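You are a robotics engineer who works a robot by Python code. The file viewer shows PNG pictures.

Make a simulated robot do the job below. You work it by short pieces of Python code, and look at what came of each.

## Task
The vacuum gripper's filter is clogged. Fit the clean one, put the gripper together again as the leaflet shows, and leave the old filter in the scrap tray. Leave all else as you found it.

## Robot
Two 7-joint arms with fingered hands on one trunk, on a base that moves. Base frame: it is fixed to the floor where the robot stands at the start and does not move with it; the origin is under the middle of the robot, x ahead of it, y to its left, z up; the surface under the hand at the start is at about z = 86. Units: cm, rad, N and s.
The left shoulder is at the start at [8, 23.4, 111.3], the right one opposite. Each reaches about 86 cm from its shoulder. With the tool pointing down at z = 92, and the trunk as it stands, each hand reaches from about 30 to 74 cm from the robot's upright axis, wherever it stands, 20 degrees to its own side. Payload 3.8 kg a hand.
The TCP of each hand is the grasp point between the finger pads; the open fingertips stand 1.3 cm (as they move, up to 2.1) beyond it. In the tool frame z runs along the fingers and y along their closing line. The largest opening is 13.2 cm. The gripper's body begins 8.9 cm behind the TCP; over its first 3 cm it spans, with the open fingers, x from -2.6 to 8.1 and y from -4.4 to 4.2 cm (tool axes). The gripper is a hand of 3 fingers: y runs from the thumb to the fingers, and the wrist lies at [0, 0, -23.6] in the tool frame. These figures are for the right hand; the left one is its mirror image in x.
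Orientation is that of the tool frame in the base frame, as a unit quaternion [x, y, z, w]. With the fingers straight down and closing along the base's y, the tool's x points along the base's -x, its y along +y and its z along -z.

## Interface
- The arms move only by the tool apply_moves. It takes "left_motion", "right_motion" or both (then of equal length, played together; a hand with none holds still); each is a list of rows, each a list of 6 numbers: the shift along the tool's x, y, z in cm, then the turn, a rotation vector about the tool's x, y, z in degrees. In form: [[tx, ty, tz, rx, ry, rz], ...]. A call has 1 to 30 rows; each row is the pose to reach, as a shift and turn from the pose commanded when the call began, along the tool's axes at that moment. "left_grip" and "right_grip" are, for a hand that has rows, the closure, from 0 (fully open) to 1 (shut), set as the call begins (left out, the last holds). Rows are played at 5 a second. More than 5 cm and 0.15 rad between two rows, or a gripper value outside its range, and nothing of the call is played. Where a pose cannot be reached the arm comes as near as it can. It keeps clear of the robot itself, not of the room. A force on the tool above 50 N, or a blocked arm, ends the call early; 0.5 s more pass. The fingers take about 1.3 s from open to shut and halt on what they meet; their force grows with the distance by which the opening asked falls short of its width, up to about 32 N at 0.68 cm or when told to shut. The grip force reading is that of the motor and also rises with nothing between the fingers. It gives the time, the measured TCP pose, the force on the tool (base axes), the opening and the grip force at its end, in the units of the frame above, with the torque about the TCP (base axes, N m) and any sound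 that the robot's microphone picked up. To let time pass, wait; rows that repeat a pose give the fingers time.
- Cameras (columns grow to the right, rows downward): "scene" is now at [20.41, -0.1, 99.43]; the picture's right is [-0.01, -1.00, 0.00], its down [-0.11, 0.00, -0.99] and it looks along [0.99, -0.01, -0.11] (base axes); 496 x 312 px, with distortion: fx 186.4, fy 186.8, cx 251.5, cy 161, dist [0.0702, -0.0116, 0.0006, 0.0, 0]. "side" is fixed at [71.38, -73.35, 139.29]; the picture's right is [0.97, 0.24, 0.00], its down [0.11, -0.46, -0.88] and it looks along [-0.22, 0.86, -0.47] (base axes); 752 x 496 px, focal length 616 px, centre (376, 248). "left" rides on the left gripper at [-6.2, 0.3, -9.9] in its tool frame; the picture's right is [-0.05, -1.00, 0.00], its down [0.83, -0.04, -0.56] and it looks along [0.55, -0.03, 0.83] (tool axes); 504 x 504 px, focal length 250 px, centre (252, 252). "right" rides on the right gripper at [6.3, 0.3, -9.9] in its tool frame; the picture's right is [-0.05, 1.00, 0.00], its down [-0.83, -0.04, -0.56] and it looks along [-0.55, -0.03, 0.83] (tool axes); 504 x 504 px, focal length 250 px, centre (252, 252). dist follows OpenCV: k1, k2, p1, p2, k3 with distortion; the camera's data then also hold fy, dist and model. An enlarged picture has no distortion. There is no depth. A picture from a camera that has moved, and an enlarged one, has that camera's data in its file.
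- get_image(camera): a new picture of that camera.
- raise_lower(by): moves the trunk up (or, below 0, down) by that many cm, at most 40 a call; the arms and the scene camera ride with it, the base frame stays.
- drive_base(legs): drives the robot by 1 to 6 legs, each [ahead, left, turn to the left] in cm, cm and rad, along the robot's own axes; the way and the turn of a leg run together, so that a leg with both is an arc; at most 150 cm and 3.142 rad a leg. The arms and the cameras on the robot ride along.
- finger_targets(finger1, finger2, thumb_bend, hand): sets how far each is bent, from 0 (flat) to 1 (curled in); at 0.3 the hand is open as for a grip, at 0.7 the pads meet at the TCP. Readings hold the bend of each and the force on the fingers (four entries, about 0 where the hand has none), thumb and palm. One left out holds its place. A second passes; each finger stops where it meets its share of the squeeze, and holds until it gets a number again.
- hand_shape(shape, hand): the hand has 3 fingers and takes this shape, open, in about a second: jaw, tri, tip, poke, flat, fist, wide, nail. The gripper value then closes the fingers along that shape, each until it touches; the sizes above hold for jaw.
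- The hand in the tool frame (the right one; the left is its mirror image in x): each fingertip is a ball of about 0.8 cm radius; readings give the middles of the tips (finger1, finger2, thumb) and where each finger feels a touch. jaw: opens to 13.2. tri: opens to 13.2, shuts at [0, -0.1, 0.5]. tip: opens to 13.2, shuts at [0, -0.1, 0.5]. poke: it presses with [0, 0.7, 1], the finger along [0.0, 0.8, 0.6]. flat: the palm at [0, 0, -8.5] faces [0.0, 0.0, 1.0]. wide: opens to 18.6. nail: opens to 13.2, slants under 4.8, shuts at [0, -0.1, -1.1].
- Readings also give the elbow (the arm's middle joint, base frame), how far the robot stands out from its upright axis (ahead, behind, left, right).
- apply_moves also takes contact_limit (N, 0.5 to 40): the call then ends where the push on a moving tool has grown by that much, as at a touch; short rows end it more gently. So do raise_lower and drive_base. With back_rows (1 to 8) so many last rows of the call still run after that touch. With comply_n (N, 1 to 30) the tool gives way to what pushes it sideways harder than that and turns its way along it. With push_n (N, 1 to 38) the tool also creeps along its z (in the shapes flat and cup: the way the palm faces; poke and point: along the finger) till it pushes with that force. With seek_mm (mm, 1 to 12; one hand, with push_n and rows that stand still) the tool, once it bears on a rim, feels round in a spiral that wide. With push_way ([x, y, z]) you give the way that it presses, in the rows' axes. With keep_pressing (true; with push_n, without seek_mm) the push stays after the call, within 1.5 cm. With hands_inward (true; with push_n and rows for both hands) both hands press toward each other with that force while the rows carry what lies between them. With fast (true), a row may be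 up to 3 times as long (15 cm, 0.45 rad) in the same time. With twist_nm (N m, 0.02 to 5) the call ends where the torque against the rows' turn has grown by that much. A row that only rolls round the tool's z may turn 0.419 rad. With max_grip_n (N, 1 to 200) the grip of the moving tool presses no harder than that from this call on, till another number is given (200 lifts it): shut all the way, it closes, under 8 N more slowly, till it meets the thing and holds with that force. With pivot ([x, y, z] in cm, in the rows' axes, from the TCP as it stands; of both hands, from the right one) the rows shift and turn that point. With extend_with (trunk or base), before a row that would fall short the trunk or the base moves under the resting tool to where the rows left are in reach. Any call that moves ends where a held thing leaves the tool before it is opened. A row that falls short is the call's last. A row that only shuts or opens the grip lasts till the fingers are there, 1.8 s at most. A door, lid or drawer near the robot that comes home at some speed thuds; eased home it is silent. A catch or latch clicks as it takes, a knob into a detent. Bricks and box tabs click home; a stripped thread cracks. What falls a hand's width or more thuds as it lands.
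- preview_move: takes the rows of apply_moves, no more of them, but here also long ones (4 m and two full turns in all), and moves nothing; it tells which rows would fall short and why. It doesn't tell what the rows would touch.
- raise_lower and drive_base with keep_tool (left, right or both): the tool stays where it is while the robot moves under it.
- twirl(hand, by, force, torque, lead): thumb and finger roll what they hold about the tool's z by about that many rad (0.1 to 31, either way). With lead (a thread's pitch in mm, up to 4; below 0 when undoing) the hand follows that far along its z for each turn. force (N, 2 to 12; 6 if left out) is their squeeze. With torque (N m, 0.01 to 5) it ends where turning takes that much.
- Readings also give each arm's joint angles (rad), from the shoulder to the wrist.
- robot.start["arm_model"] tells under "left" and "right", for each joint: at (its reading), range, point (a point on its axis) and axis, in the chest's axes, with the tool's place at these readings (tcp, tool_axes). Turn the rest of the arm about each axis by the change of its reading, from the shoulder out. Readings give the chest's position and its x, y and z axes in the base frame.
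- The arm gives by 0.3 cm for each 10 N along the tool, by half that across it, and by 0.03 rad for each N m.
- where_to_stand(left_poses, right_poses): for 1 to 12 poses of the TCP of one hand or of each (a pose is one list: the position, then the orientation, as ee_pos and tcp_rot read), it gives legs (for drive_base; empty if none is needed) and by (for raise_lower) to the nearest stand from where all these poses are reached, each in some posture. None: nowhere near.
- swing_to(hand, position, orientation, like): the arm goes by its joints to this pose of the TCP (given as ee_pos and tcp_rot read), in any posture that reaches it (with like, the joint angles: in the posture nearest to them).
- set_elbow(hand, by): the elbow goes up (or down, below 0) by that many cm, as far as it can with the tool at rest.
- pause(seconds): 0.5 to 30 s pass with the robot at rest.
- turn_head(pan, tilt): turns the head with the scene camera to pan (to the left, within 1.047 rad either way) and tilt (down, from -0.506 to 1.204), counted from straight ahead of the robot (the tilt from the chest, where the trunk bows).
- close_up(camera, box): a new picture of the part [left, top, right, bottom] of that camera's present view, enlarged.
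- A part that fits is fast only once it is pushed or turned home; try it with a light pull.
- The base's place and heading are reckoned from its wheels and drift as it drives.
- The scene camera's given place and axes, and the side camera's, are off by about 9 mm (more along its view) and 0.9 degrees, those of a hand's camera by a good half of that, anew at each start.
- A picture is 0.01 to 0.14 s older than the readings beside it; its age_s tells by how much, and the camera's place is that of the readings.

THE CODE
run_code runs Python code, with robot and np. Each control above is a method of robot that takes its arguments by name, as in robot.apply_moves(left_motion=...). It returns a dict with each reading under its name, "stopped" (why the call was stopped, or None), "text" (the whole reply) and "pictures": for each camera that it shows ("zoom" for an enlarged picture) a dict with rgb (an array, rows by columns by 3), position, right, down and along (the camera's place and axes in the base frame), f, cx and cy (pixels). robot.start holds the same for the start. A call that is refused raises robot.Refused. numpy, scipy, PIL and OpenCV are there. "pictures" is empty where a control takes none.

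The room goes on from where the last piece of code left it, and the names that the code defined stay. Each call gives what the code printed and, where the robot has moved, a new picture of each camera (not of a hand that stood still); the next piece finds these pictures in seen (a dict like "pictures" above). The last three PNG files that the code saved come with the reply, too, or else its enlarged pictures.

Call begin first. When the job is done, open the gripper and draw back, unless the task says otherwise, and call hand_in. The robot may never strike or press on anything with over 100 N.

Request:
begin()

```text
The code runs in /workdir/runs/start0.
time: 0.0
left_ee_pos: [50.02, 22.37, 111.7]
left_tcp_rot: [0.0, 1.0, 0.0, 0.001]
left_ft_force: [0.3, 1.0, -0.2]
left_moment: [-0.01, 0.0, 0.0]
left_opening: 13.19
left_grip_force: 0.0
left_shape: jaw
left_bend: [0.3, 0.3, 0.3]
left_finger forces: [0.1, 0.0, 0.0, 0.0, 0.0, 0.1]
left_fingertips: [[-1.2, 7.43, 0.47], [1.14, 7.35, 0.53], [-0.05, -7.47, 0.39]]
left_joint angles: [2.128, 1.201, -1.038, 1.552, -1.26, 2.011, -0.63]
left_elbow: [32.46, 42.32, 121.57]
right_ee_pos: [41.22, -15.11, 111.47]
right_tcp_rot: [0.0, 1.0, 0.0, 0.0]
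right_ft_force: [-0.1, -0.5, 0.6]
right_moment: [-0.02, -0.04, 0.01]
right_opening: 13.22
right_grip_force: 0.1
right_shape: jaw
right_bend: [0.3, 0.3, 0.3]
right_finger forces: [0.0, 0.1, 0.0, 0.1, 0.1, 0.0]
right_fingertips: [[1.21, 7.37, 0.57], [-1.12, 7.43, 0.49], [0.0, -7.46, 0.37]]
right_joint angles: [2.107, 1.124, -0.881, 1.861, 2.033, -2.011, -0.194]
right_elbow: [33.75, -40.47, 121.3]
trunk travel left (down, up): [-40.0, 8.2]
robot x, y, heading: [0.53, 0.22, -0.0]
stands out: [58.8, 28.0, 49.4, 47.7]
chest position: [3.4, 0.01, 110.03]
chest axes: [[0.9148, 0.0, -0.4039], [0.0, 1.0, 0.0], [0.4039, 0.0, 0.9148]]
head pan, tilt: [-0.009, 0.11]
at 0 s; pictures: scene, right, left, side
```

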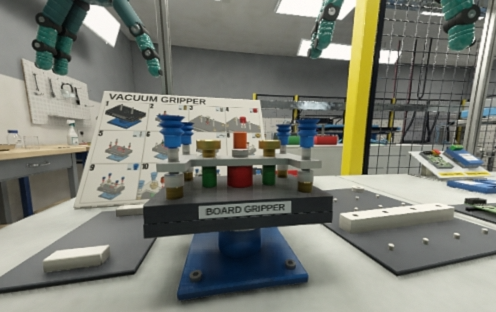

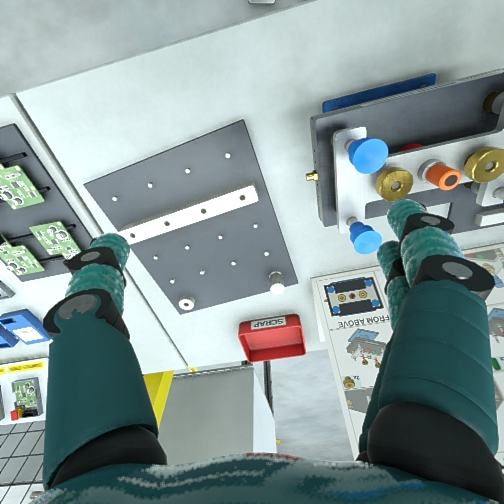

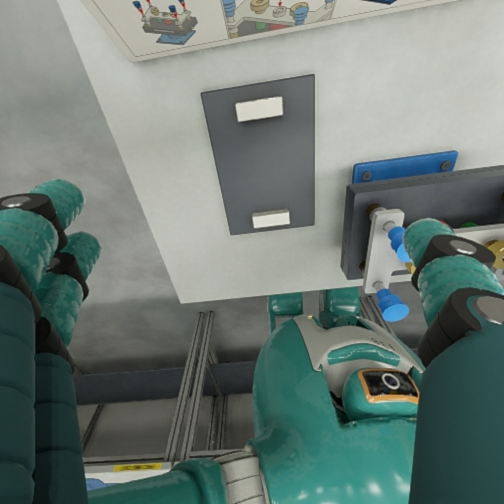

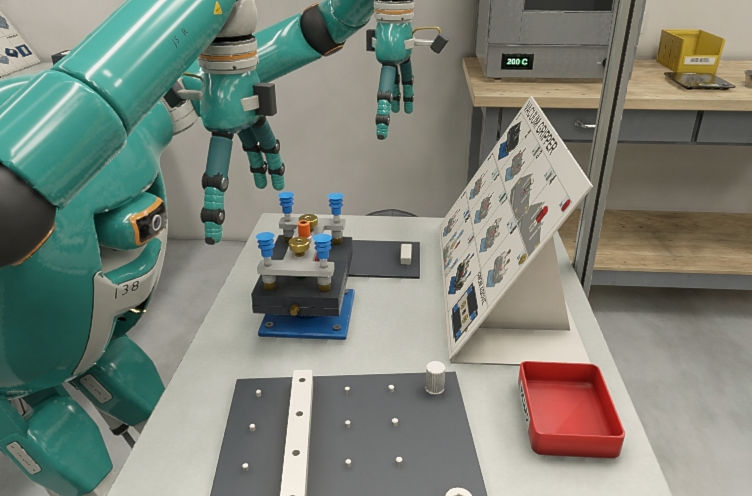

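```python
from PIL import Image
import os
print(os.getcwd())
def save(p,name,scale=1):
    im=Image.fromarray(p['rgb'])
    if scale!=1: im=im.resize((int(im.width*scale),int(im.height*scale)),Image.LANCZOS)
    im.save(name)
r=robot.close_up(camera='scene',box=[70,80,270,215]); save(r['pictures']['zoom'],'a.png')
print(r['pictures']['zoom']['rgb'].shape)
r=robot.close_up(camera='side',box=[430,85,610,365]); save(r['pictures']['zoom'],'b.png')
r=robot.close_up(camera='side',box=[230,175,380,345]); save(r['pictures']['zoom'],'c.png')
print(robot.start.keys())
print(robot.start['arm_model'])
```

```text
/workdir/runs/start0
(312, 496, 3)
dict_keys(['stopped', 'text', 'time', 'left_ee_pos', 'left_tcp_rot', 'left_ft_force', 'left_moment', 'left_opening', 'left_grip_force', 'left_shape', 'left_bend', 'left_finger forces', 'left_fingertips', 'left_joint angles', 'left_elbow', 'right_ee_pos', 'right_tcp_rot', 'right_ft_force', 'right_moment', 'right_opening', 'right_grip_force', 'right_shape', 'right_bend', 'right_finger forces', 'right_fingertips', 'right_joint angles', 'right_elbow', 'trunk travel left (down, up)', 'robot x, y, heading', 'stands out', 'chest position', 'chest axes', 'head pan, tilt', 'pictures', 'arm_model'])
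{'left': {'at': [2.12703, 1.20009, -1.03882, 1.55107, -1.2596, 2.00992, -0.62971], 'range': [[-1.15192, 2.96706], [-0.40143, 2.56563], [-2.56563, 2.56563], [0.03491, 2.51327], [-2.86234, 2.86234], [-2.00713, 2.00713], [-3.00197, 3.00197]], 'point': [[2.0, 17.39, 0.0], [3.73, 23.37, 2.98], [8.84, 29.67, 8.25], [21.65, 42.17, 22.3], [26.2, 37.18, 29.64], [32.6, 22.38, 41.87], [34.82, 22.38, 36.84]], 'axis': [[0.0, -0.9553, -0.2955], [-0.528, -0.251, 0.8113], [-0.5278, -0.6515, -0.545], [0.7925, -0.1469, -0.5919], [-0.3159, 0.7313, -0.6044], [0.7393, 0.589, 0.3263], [-0.404, 0.0002, 0.9148]], 'slides': [False, False, False, False, False, False, False], 'tcp': [42.15, 22.37, 20.25], 'tool_axes': [[-0.9148, -0.0002, -0.404], [-0.0001, 1.0, -0.0003], [0.404, -0.0002, -0.9148]]}, 'right': {'at': [2.10591, 1.12417, -0.88104, 1.8607, 2.03331, -2.00992, -0.1946], 'range': [[-1.15192, 2.96706], [-0.40143, 2.56563], [-2.56563, 2.56563], [0.03491, 2.51327], [-2.86234, 2.86234], [-2.00713, 2.00713], [-3.00197, 3.00197]], 'point': [[2.0, -17.39, 0.0], [3.76, -23.38, 2.94], [9.41, -29.17, 8.24], [23.07, -40.48, 22.51], [24.76, -33.09, 28.99], [24.53, -15.13, 38.31], [26.76, -15.13, 33.28]], 'axis': [[0.0, -0.9553, 0.2955], [0.5099, -0.2542, -0.8218], [0.5842, -0.5989, 0.5477], [-0.7951, -0.2871, 0.5341], [-0.0111, 0.8876, 0.4606], [0.8974, -0.1943, 0.3961], [0.4039, 0.0007, -0.9148]], 'slides': [False, False, False, False, False, False, False], 'tcp': [34.08, -15.12, 16.69], 'tool_axes': [[-0.9148, 0.001, -0.4039], [0.0006, 1.0, 0.001], [0.4039, 0.0007, -0.9148]]}}
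at 0 s; pictures: a.png, b.png, c.png
```

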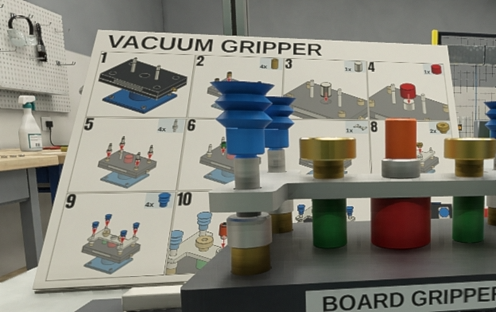

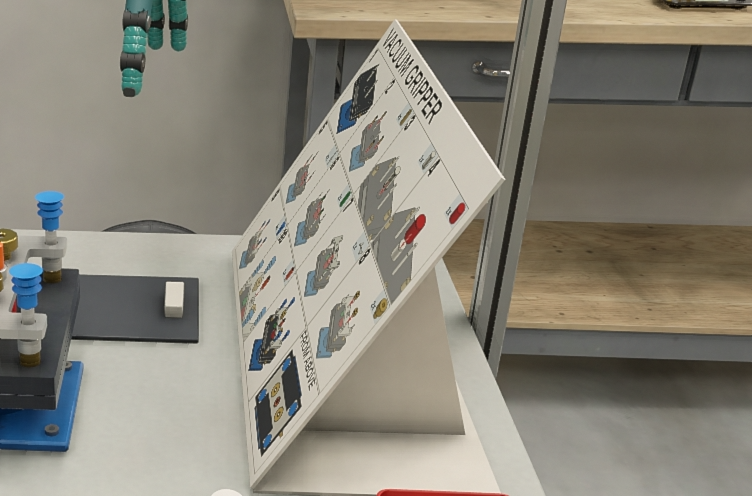

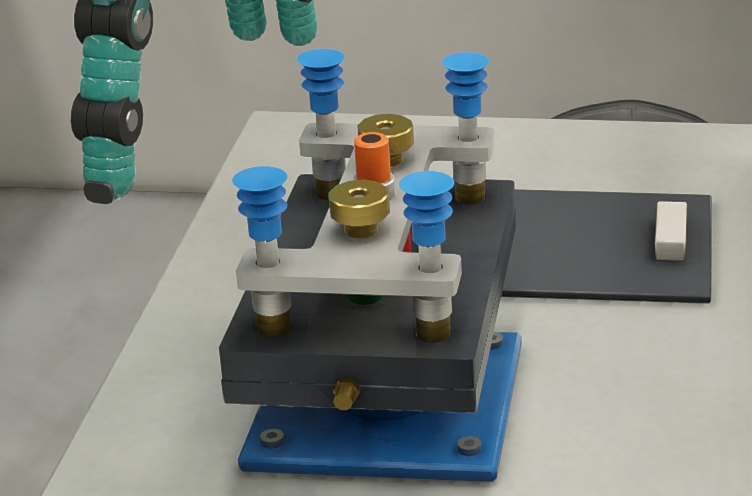

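```python
import cv2
from scipy.spatial.transform import Rotation as Rot
np.set_printoptions(precision=2,suppress=True,linewidth=150)
P0=robot.start['pictures']
for k,p in P0.items(): print(k,{a:(b if a!='rgb' else b.shape) for a,b in p.items()})
def ray(p,u,v):
    f=p['f']; fy=p.get('fy',f)
    if p.get('dist') is not None:
        K=np.array([[f,0,p['cx']],[0,fy,p['cy']],[0,0,1.]])
        x,y=cv2.undistortPoints(np.array([[[u,v]]],float),K,np.array(p['dist'],float))[0,0]
    else: x=(u-p['cx'])/f; y=(v-p['cy'])/fy
    d=x*np.array(p['right'])+y*np.array(p['down'])+np.array(p['along'])
    return np.array(p['position'],float),d/np.linalg.norm(d)
def onz(p,u,v,z):
    o,d=ray(p,u,v); return o+d*(z-o[2])/d[2]
def tri(*obs):
    A=np.zeros((3,3));b=np.zeros(3);R=[]
    for p,u,v in obs:
        o,d=ray(p,u,v); M=np.eye(3)-np.outer(d,d);A+=M;b+=M@o;R.append((o,M))
    x=np.linalg.solve(A,b); return x,[round(float(np.linalg.norm(M@(x-o))),2) for o,M in R]
def proj(p,X):
    d=np.array(X,float)-np.array(p['position']); z=d@np.array(p['along'])
    x=d@np.array(p['right'])/z; y=d@np.array(p['down'])/z
    if p.get('dist') is not None:
        k1,k2,p1,p2,k3=p['dist']; r2=x*x+y*y; s=1+k1*r2+k2*r2**2+k3*r2**3
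        x,y=x*s+2*p1*x*y+p2*(r2+2*x*x), y*s+p1*(r2+2*y*y)+2*p2*x*y
    return np.array([p['cx']+p['f']*x,p['cy']+p.get('fy',p['f'])*y])
S=P0['side'];R_=P0['right'];L_=P0['left'];C=P0['scene']
print('cup FR',tri((S,266,236),(R_,368,154),(C,308,119)))
print('cup BR',tri((S,323,236),(R_,367,241)))
print('orange',tri((S,304,221),(R_,449,178),(C,240,132)))
print('filter',tri((S,435,366),(R_,278,286)))
print('leaflet br',tri((S,450,362),(R_,311,278)))
print('leaflet tr',tri((S,592,186),(C,259,101)))
print('leaflet tl',tri((S,531,96),(C,104,91)))
print('leaflet bl',tri((S,442,216),(C,73,209),(L_,133,61)))
print('mat',tri((S,456,372),(R_,300,284)),tri((S,237,378),(R_,244,119)))
```

```text
scene {'position': array([20.41, -0.1 , 99.43]), 'right': array([-0.01, -1.  ,  0.  ]), 'down': array([-0.11,  0.  , -0.99]), 'along': array([ 0.99, -0.01, -0.11]), 'f': 186.4, 'cx': 251.5, 'cy': 161.0, 'fy': 186.8, 'dist': array([ 0.07, -0.01,  0.  ,  0.  ,  0.  ]), 'model': 'radial', 'age_s': 0.038, 'rgb': (312, 496, 3)}
right {'position': array([ 34.96, -14.79, 121.55]), 'right': array([ 0.05,  1.  , -0.  ]), 'down': array([ 0.83, -0.04,  0.55]), 'along': array([ 0.55, -0.03, -0.83]), 'f': 250.2, 'cx': 252.0, 'cy': 252.0, 'age_s': 0.036, 'rgb': (504, 504, 3)}
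left {'position': array([ 56.38,  22.62, 121.48]), 'right': array([ 0.05, -1.  , -0.  ]), 'down': array([-0.83, -0.04,  0.56]), 'along': array([-0.55, -0.03, -0.83]), 'f': 250.2, 'cx': 252.0, 'cy': 252.0, 'age_s': 0.036, 'rgb': (504, 504, 3)}
side {'position': array([ 71.38, -73.35, 139.29]), 'right': array([0.97, 0.24, 0.  ]), 'down': array([ 0.11, -0.46, -0.88]), 'along': array([-0.22,  0.86, -0.47]), 'f': 615.7, 'cx': 376.0, 'cy': 248.0, 'age_s': 0.102, 'rgb': (496, 752, 3)}
cup FR (array([ 39.57,  -6.09, 101.83]), [0.42, 0.27, 0.33])
cup BR (array([ 47.  ,  -5.19, 102.64]), [0.1, 0.1])
orange (array([ 42.1 ,   1.18, 100.84]), [0.49, 0.11, 0.5])
filter (array([ 63.51, -11.83,  89.55]), [0.11, 0.11])
leaflet br (array([64.9 , -5.59, 85.85]), [0.13, 0.13])
leaflet tr (array([ 79.56,  -2.81, 111.68]), [0.37, 0.37])
leaflet tl (array([ 71.58,  36.91, 111.96]), [0.38, 0.38])
leaflet bl (array([57.7 , 35.37, 87.1 ]), [1.27, 1.5, 0.41])
mat (array([66.03, -7.61, 86.01]), [0.2, 0.2]) (array([ 38.29, -16.11,  86.1 ]), [0.18, 0.18])
at 0 s; pictures: none, as the robot has not moved
```

```python
last=robot.start
def pose(h,r=None):
    r=r or last
    return np.array(r[h+'_ee_pos'],float),Rot.from_quat(r[h+'_tcp_rot'])
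cmd={h:pose(h) for h in('left','right')}
DOWN=Rot.from_quat([0,1,0,0])
def ori(yaw=0,pitch=0,roll=0):
    # yaw about base z, pitch: fingers tilt toward (yawed) +x, roll about yawed x
    return Rot.from_euler('z',yaw,degrees=True)*Rot.from_euler('y',-pitch,degrees=True)*Rot.from_euler('x',roll,degrees=True)*DOWN
def rows_to(h,wps,step=4.0,astep=0.13):
    p0,R0=cmd[h]; rows=[]; pa,Ra=p0,R0
    for pb,Rb in wps:
        pb=np.array(pb,float); Rb=Ra if Rb is None else Rb
        rv=(Ra.inv()*Rb).as_rotvec()
        n=int(max(1,np.ceil(np.linalg.norm(pb-pa)/step),np.ceil(np.linalg.norm(rv)/astep)))
        for i in range(1,n+1):
            p=pa+(pb-pa)*i/n; R=Ra*Rot.from_rotvec(rv*i/n)
            rows.append(list(R0.inv().apply(p-p0))+list((R0.inv()*R).as_rotvec(degrees=True)))
        pa,Ra=pb,Rb
    return [[float(x) for x in r] for r in rows],(pa,Ra)
def st(h,r=None):
    r=r or last
    p,R=pose(h,r); e=(R*DOWN.inv()).as_euler('ZYX',degrees=True)
    print(h,'t=%.1f'%r['time'],'pos',p,'ypr',e,'F',r[h+'_ft_force'],'M',r[h+'_moment'],'open',r[h+'_opening'],'gf',r[h+'_grip_force'],'stop:',r['stopped'])
def upd(r,hs=('left','right')):
    global last
    last=r
    for h in hs: cmd[h]=pose(h,r)
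    return r
def go(h,pos,R=None,grip=None,step=4.0,astep=0.13,hold=0,quiet=False,**kw):
    global last
    rows,end=rows_to(h,[(pos,R)],step,astep)
    if len(rows)+hold>30:
        p0,R0=cmd[h]; R=R or R0
        mid=(p0+np.array(pos))/2; Rm=R0*Rot.from_rotvec((R0.inv()*R).as_rotvec()/2)
        r=go(h,mid,Rm,grip,step,astep,0,quiet,**kw)
        if r['stopped']: return r
        return go(h,pos,R,grip,step,astep,hold,quiet,**kw)
    rows+= [rows[-1]]*hold
    a={h+'_motion':rows}
    if grip is not None: a[h+'_grip']=grip
    r=robot.apply_moves(**a,**kw); last=r
    p,Rr=pose(h,r)
    if r['stopped'] or np.linalg.norm(p-end[0])>0.6 or 'push_n' in kw or 'comply_n' in kw: cmd[h]=(p,Rr)
    else: cmd[h]=end
    if not quiet: st(h)
    return r
def prev(h,pos,R=None):
    rows,end=rows_to(h,[(pos,R)],8,0.3)
    print(robot.preview_move(**{h+'_motion':rows})['text'])
prev('left',[42,42,116],DOWN)
prev('right',[47,8,122],ori(10,25))
```

```text
every row is in reach
left fingertips at the last pose, as now bent (base frame): [[43.3, 49.4, 115.4], [40.9, 49.4, 115.4], [42.1, 34.5, 115.5]]
every row is in reach
right fingertips at the last pose, as now bent (base frame): [[44.9, 15.1, 121.2], [47.1, 15.5, 122.2], [48.5, 0.6, 121.8]]
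at 0 s; pictures: scene, side
```

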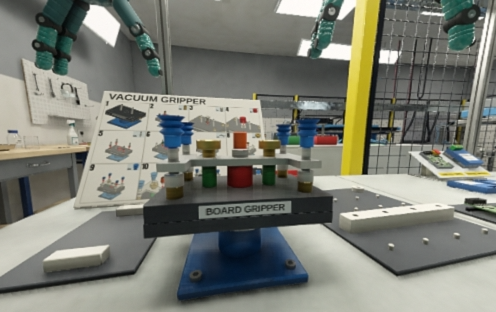

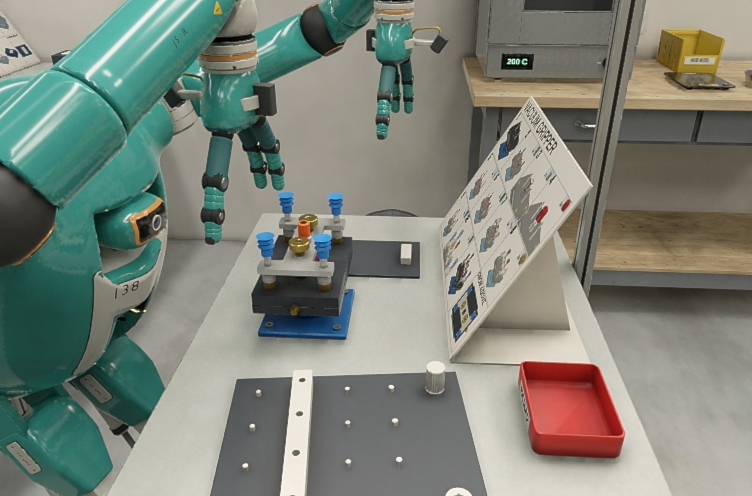

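```python
go('left',[42,42,116],DOWN)
go('right',[43,-12,117],DOWN)
go('right',[54,13,116],ori(10,32))
r=robot.get_image(camera='right'); save(r['pictures']['right'],'a.png',2)
```

```text
left t=1.7 pos [ 42.05  41.97 115.83] ypr [ 0.11  0.11 -0.23] F [-0.2, 1.1, -0.4] M [-0.02, 0.0, -0.01] open 13.19 gf 0.2 stop: None
right t=2.6 pos [ 43.06 -12.15 117.13] ypr [0.   0.11 0.  ] F [0.0, 0.1, 0.6] M [0.0, -0.04, 0.01] open 13.22 gf 0.1 stop: None
right t=4.5 pos [ 53.94  12.72 116.18] ypr [  9.76 -31.93   0.07] F [-0.1, -0.1, -0.4] M [-0.01, -0.03, 0.0] open 13.22 gf 0.1 stop: None
at 4 s; pictures: scene, right, left, side, a.png
```

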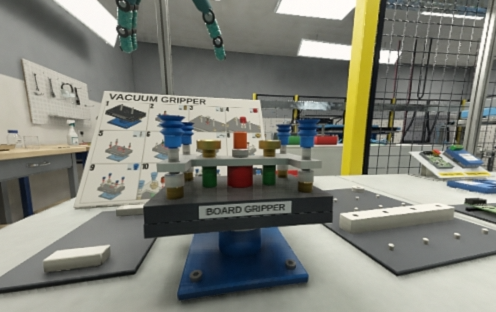

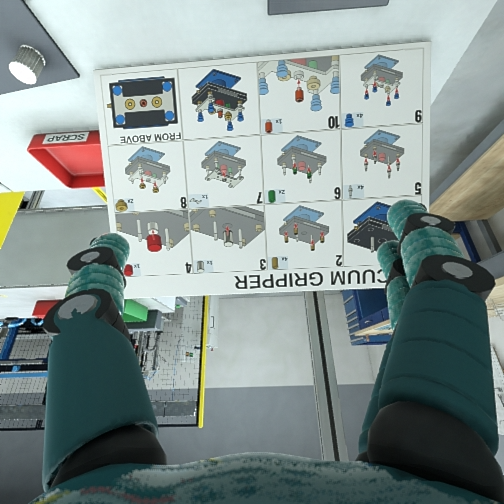

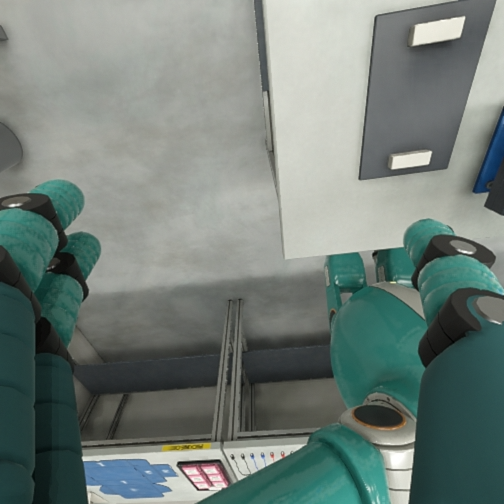

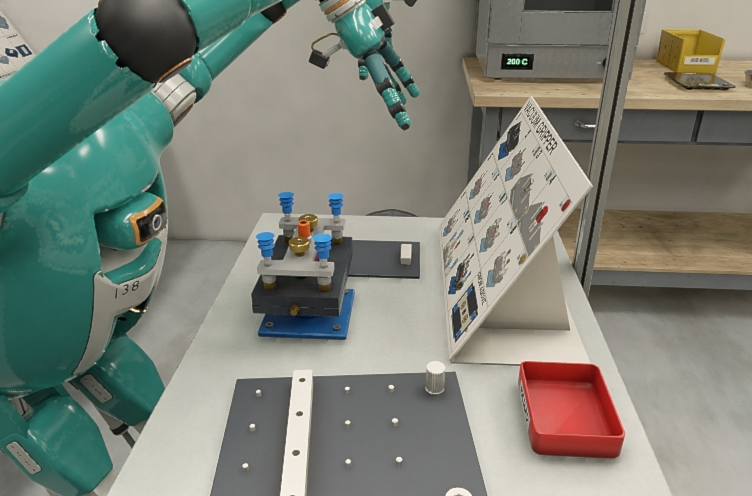

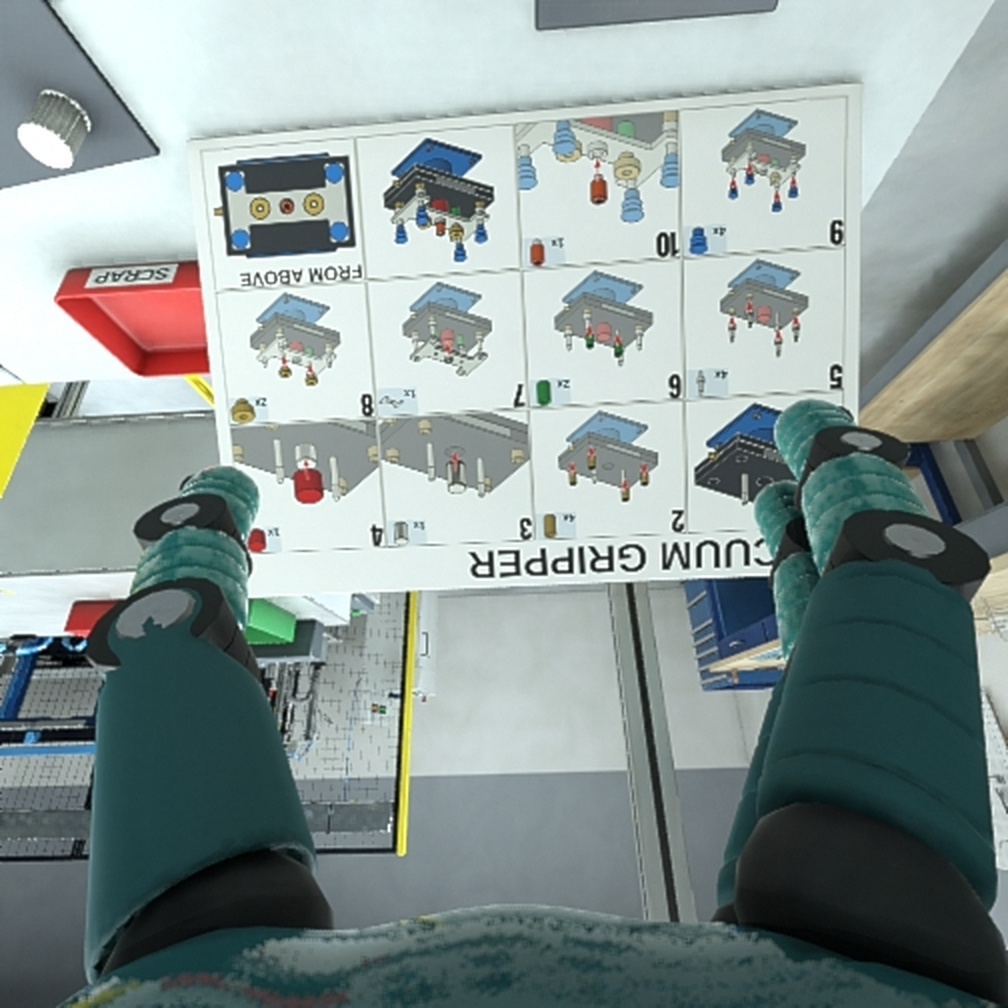

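```python
def zoom(cam,box,rot=False):
    p=robot.close_up(camera=cam,box=[float(b) for b in box])['pictures']['zoom']
    return p
def zi(cam,box,rot=True):
    p=zoom(cam,box); im=Image.fromarray(p['rgb'])
    return im.rotate(180) if rot else im
def sheet(ims,name,cols=2):
    w=max(i.width for i in ims);h=max(i.height for i in ims)
    rows=(len(ims)+cols-1)//cols
    S=Image.new('RGB',(w*cols,h*rows))
    for k,i in enumerate(ims): S.paste(i,((k%cols)*w,(k//cols)*h))
    S.save(name)
cen=[(383,237),(305,240),(228,243),(152,247),(383,165),(303,169),(225,173),(147,177),(382,88),(298,97),(221,103),(141,107)]
ims=[zi('right',[u-44,v-44,u+44,v+44]) for u,v in cen]
sheet(ims[:4],'a.png');sheet(ims[4:8],'b.png');sheet(ims[8:],'c.png')
```

```text
at 4 s; pictures: a.png, b.png, c.png
```

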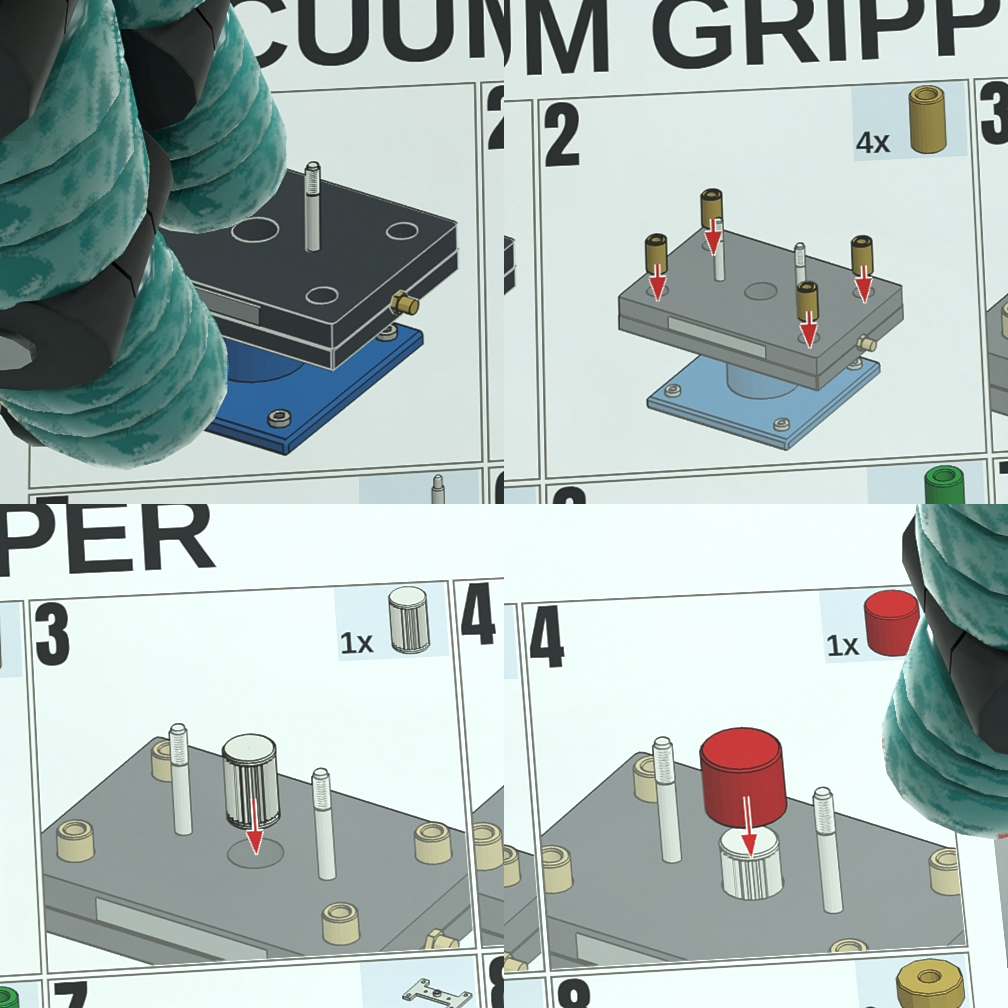

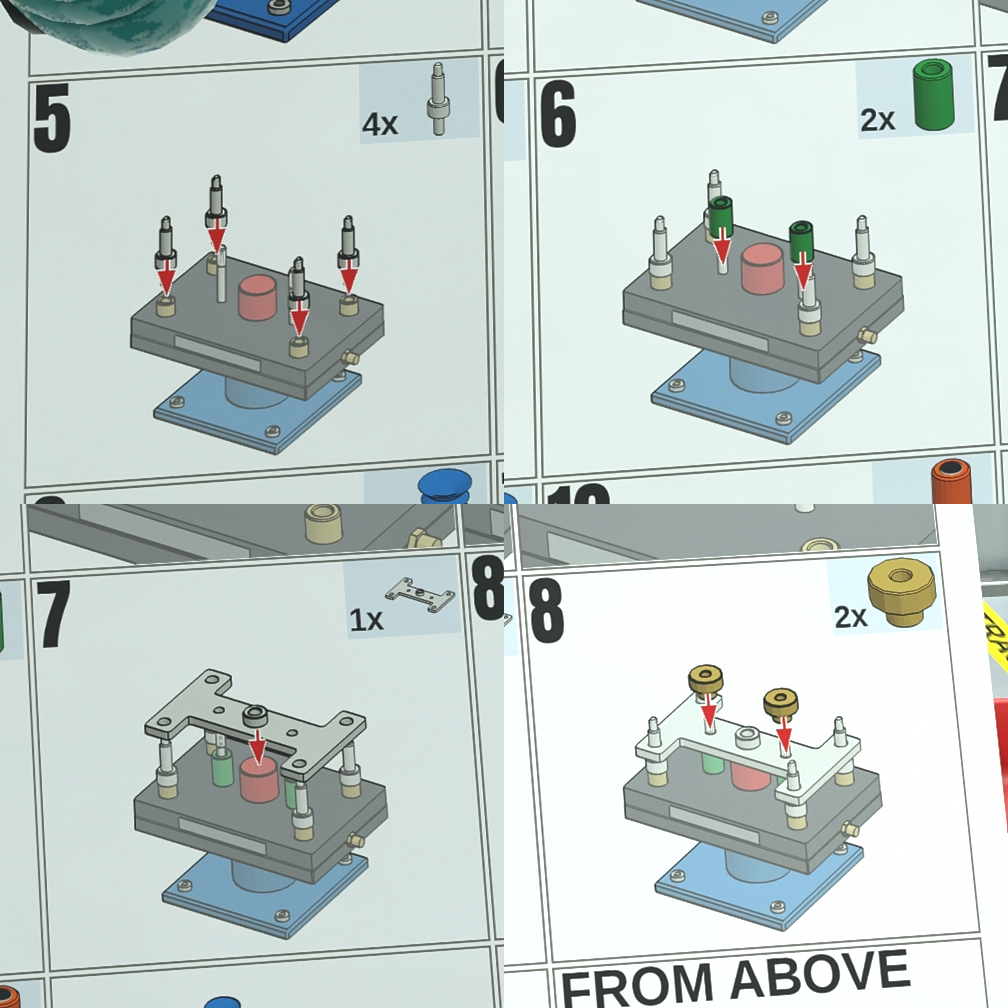

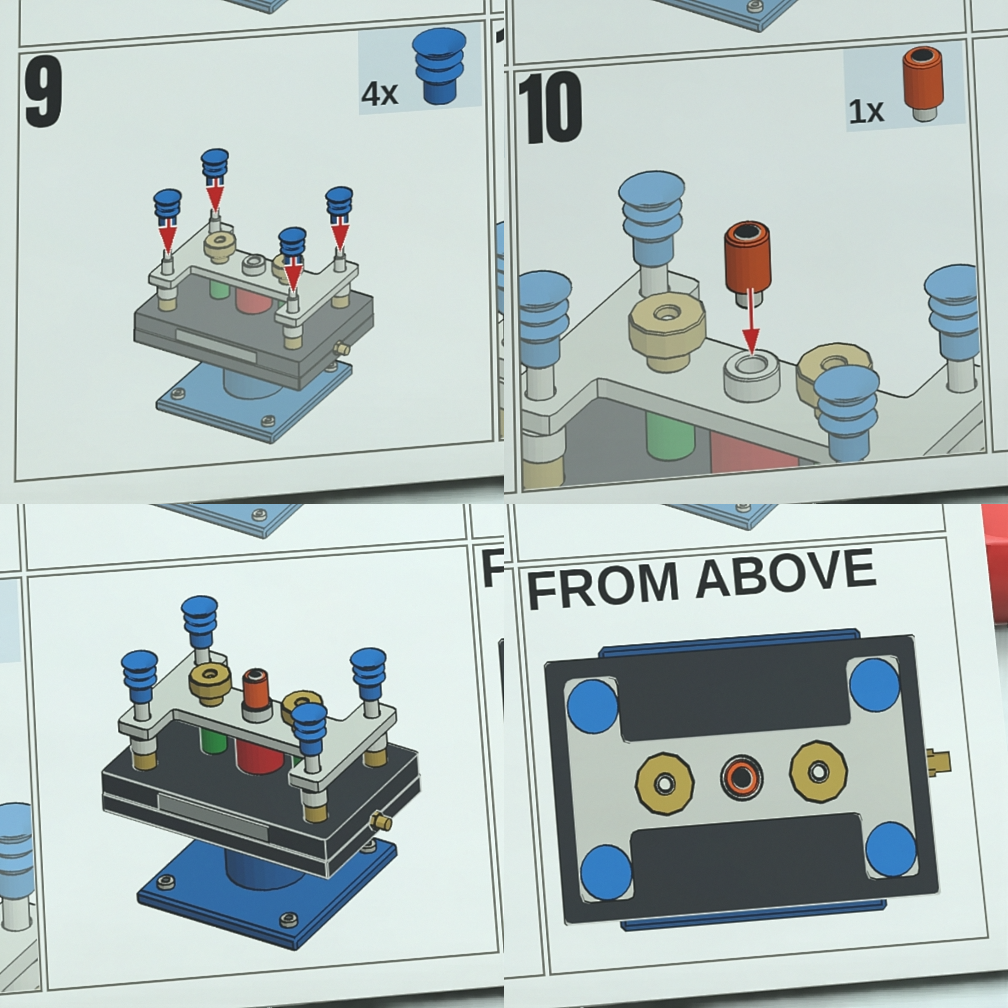

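```python
go('right',[42,1,113],ori(0,0))
r=robot.get_image(camera='right'); p=r['pictures']['right']
np.set_printoptions(precision=4,suppress=True,linewidth=150)
print({k:v for k,v in p.items() if k!='rgb'}); print(r['text'])
save(p,'a.png',2)
np.set_printoptions(precision=2,suppress=True,linewidth=150)
```

```text
right t=5.8 pos [ 41.99   0.98 113.23] ypr [ 0.23 -0.    0.23] F [-0.3, 0.2, -0.5] M [-0.01, -0.01, 0.02] open 13.22 gf 0.1 stop: None
{'position': array([ 35.71,   1.25, 123.03]), 'right': array([0.0477, 0.9989, 0.0073]), 'down': array([ 0.8302, -0.0437,  0.5558]), 'along': array([ 0.5554, -0.0204, -0.8313]), 'f': 250.2, 'cx': 252.0, 'cy': 252.0, 'age_s': 0.042}
taken
at 6 s; pictures: scene, right, side, a.png
```

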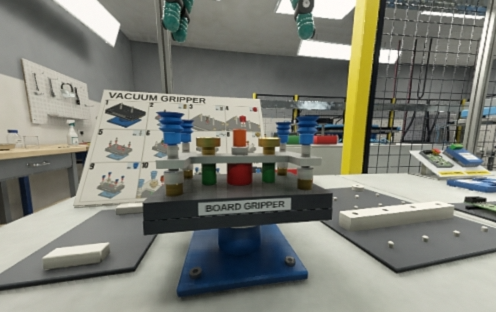

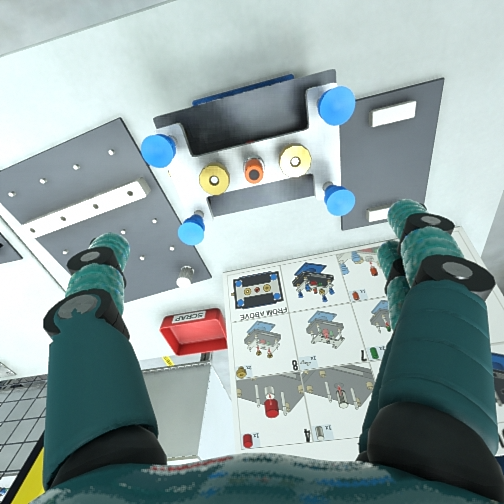

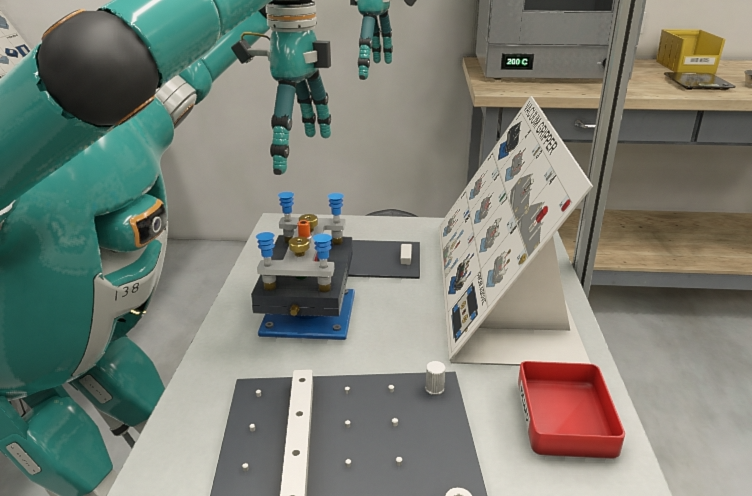

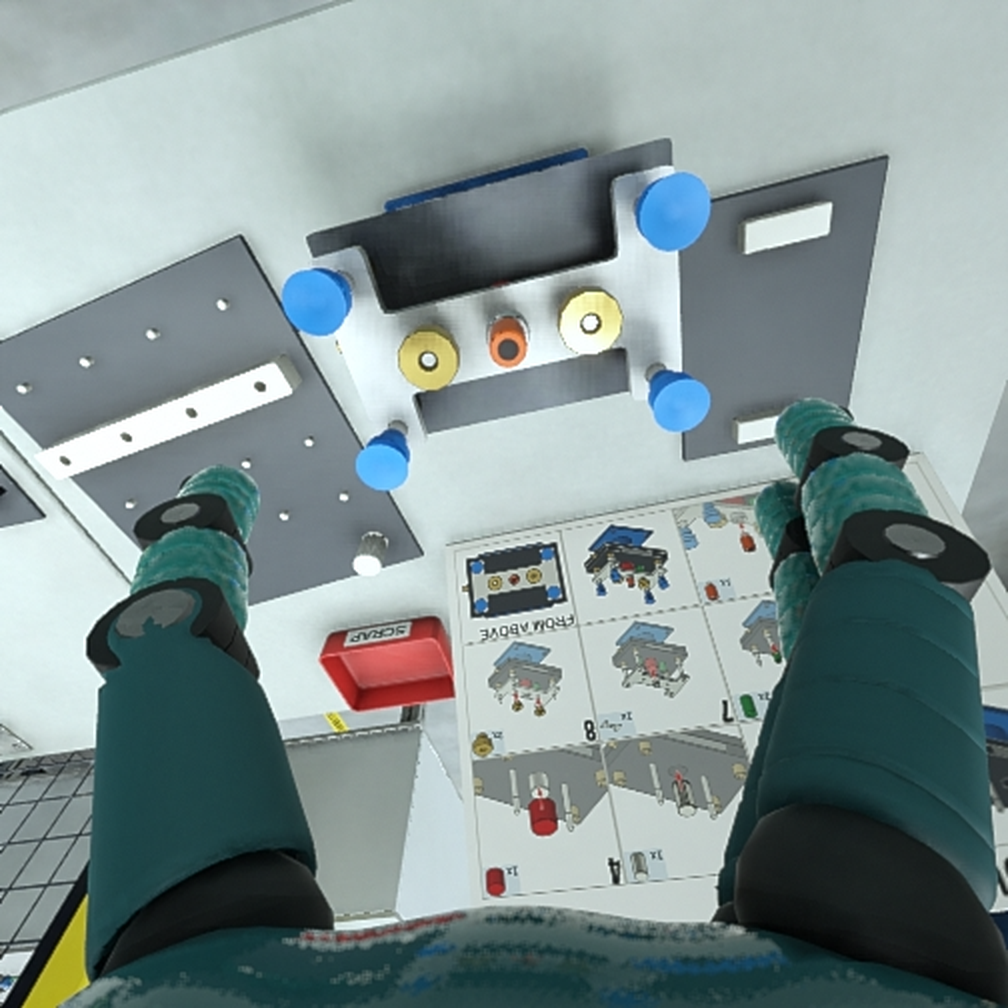

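```python
V0=p
f0={'sens':(V0,254.3,174.3),'cFR':(V0,157.5,151),'cFL':(V0,337.5,105.5),'cBR':(V0,191.5,231.5),'cBL':(V0,340.5,201),'nR':(V0,214.3,180),'nL':(V0,295.3,162)}
F={}
F['sens']=tri(f0['sens'],(R_,450,179))[0]
F['cFR']=tri(f0['cFR'],(R_,370,155))[0]
F['cBR']=tri(f0['cBR'],(R_,368,241))[0]
F['nR']=tri(f0['nR'],(R_,395,185))[0]
F['nL']=tri(f0['nL'],(R_,489,166))[0]
F['cFL']=onz(*f0['cFL'],F['cFR'][2]);F['cBL']=onz(*f0['cBL'],F['cFR'][2])
for k in F: print(k,F[k])
views=[]
def snap(h='right',keys=None,half=42):
    r=robot.get_image(camera=h); p=r['pictures'][h]
    d={'full':p,'z':{},'pose':pose(h),'h':h}
    for k in (keys or []):
        u,v=proj(p,F[k])
        if half<u<504-half and half<v<504-half:
            d['z'][k]=zoom(h,[u-half,v-half,u+half,v+half])
    return d
views.append(snap('right',list(F)))
sheet([Image.fromarray(z['rgb']) for z in views[0]['z'].values()],'a.png',4)
print({k:v for k,v in views[0]['z']['sens'].items() if k!='rgb'})
```

```text
sens [ 42.3    1.3  100.85]
cFR [ 39.72  -6.28 102.07]
cBR [ 47.14  -4.92 102.11]
nR [43.   -2.48 99.69]
nL [41.72  5.05 99.73]
cFL [ 37.26   7.54 102.07]
cBL [ 44.68   8.86 102.07]
{'position': array([ 35.71,   1.25, 123.03]), 'right': array([0.05, 1.  , 0.01]), 'down': array([ 0.83, -0.04,  0.56]), 'along': array([ 0.56, -0.02, -0.83]), 'f': 1501.0, 'cx': 238.2, 'cy': 718.2, 'age_s': 0.042}
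at 6 s; pictures: none, as the robot has not moved
```

View /workdir/runs/start0/a.png

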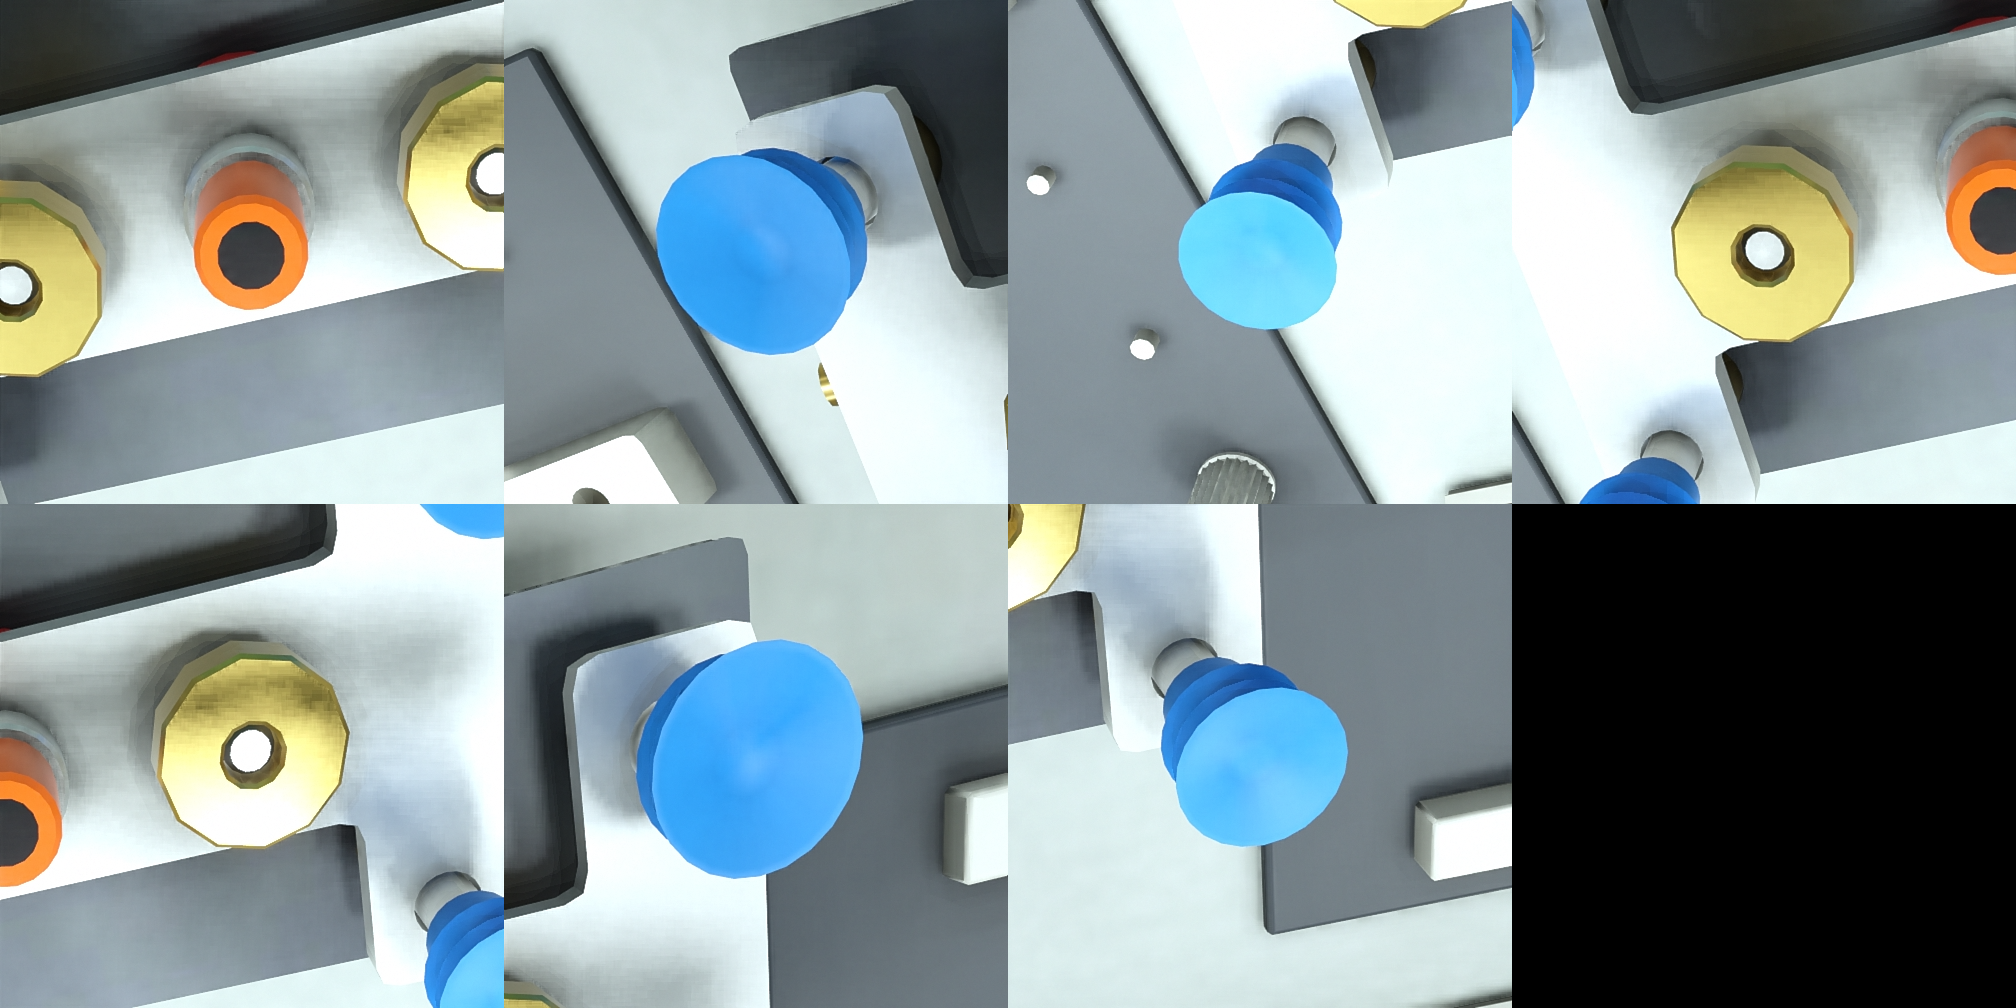

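```python
keys=['sens','cFR','cFL','cBR','cBL']
for pos,o in [([40,-3,111],ori(40,0)),([43,0,113],ori(80,0)),([43,2,112],ori(-35,0)),([42,1,112],ori(-70,0)),([36,0,112],ori(0,-15)),([46,0,112],ori(0,15)),([41,-3,113],ori(0,0,20)),([41,4,113],ori(0,0,-20)),([36,-8,112],ori(20,0))]:
    rows,_=rows_to('right',[(pos,o)],8,0.3)
    t=robot.preview_move(right_motion=rows)['text']
    if not t.startswith('every row'): print('skip',pos,t); continue
    go('right',pos,o,hold=2)
    views.append(snap('right',keys))
    print(last['right_joint angles'])
sheet([Image.fromarray(v['full']['rgb']).resize((336,336)) for v in views],'a.png',4)
```

```text
right t=7.5 pos [ 40.05  -3.02 111.17] ypr [39.99 -0.15  0.07] F [-0.7, 0.1, -0.3] M [0.01, 0.02, 0.02] open 13.22 gf 0.1 stop: None
[2.375, 0.874, -1.183, 1.745, 2.089, -1.791, -0.771]
right t=9.3 pos [ 43.21  -0.08 113.05] ypr [80.18  0.25  0.06] F [0.7, -0.2, -0.4] M [0.01, 0.0, -0.01] open 13.22 gf 0.2 stop: None
[2.424, 0.754, -1.227, 1.515, 2.066, -1.833, -1.573]
right t=12.9 pos [ 43.06   1.99 112.13] ypr [-35.17   0.     0.  ] F [0.7, 0.6, -0.3] M [0.01, -0.01, 0.01] open 13.22 gf 0.1 stop: None
[2.637, 0.737, -1.58, 1.497, 2.257, -1.611, 0.33]
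right t=14.4 pos [ 42.05   1.14 112.09] ypr [-70.21   0.03  -0.16] F [-0.1, -0.5, 0.6] M [0.04, 0.01, 0.0] open 13.22 gf 0.1 stop: None
[2.676, 0.78, -1.607, 1.56, 2.286, -1.588, 0.948]
right t=16.9 pos [ 36.05   0.   112.14] ypr [ 0.02 15.06  0.12] F [-0.7, 0.1, -0.1] M [0.02, 0.01, 0.01] open 13.22 gf 0.0 stop: None
[2.435, 0.784, -1.29, 1.599, 2.356, -1.782, -0.101]
right t=18.4 pos [ 46.11  -0.02 112.27] ypr [  0.02 -15.06  -0.12] F [-0.7, -1.2, 0.0] M [0.01, 0.0, -0.02] open 13.22 gf 0.0 stop: None
[2.519, 0.819, -1.375, 1.677, 1.909, -1.641, -0.147]
right t=19.8 pos [ 40.99  -3.03 113.11] ypr [-0.23  0.04 19.92] F [0.3, 0.5, -1.0] M [-0.03, 0.0, -0.03] open 13.22 gf 0.0 stop: None
[2.334, 1.101, -1.182, 1.834, 2.183, -1.491, -0.199]
right t=21.6 pos [ 41.03   4.02 113.12] ypr [  0.23   0.04 -20.04] F [-0.5, -0.5, -0.5] M [-0.02, 0.0, 0.01] open 13.22 gf 0.0 stop: None
[2.648, 0.44, -1.513, 1.237, 2.168, -1.979, -0.236]
right t=23.0 pos [ 35.91  -7.96 111.94] ypr [19.92 -0.15  0.21] F [-0.6, 0.7, -0.6] M [0.01, 0.02, 0.02] open 13.22 gf 0.1 stop: None
[2.508, 1.086, -1.302, 1.948, 2.238, -1.709, -0.435]
at 23 s; pictures: scene, right, side, a.png
```

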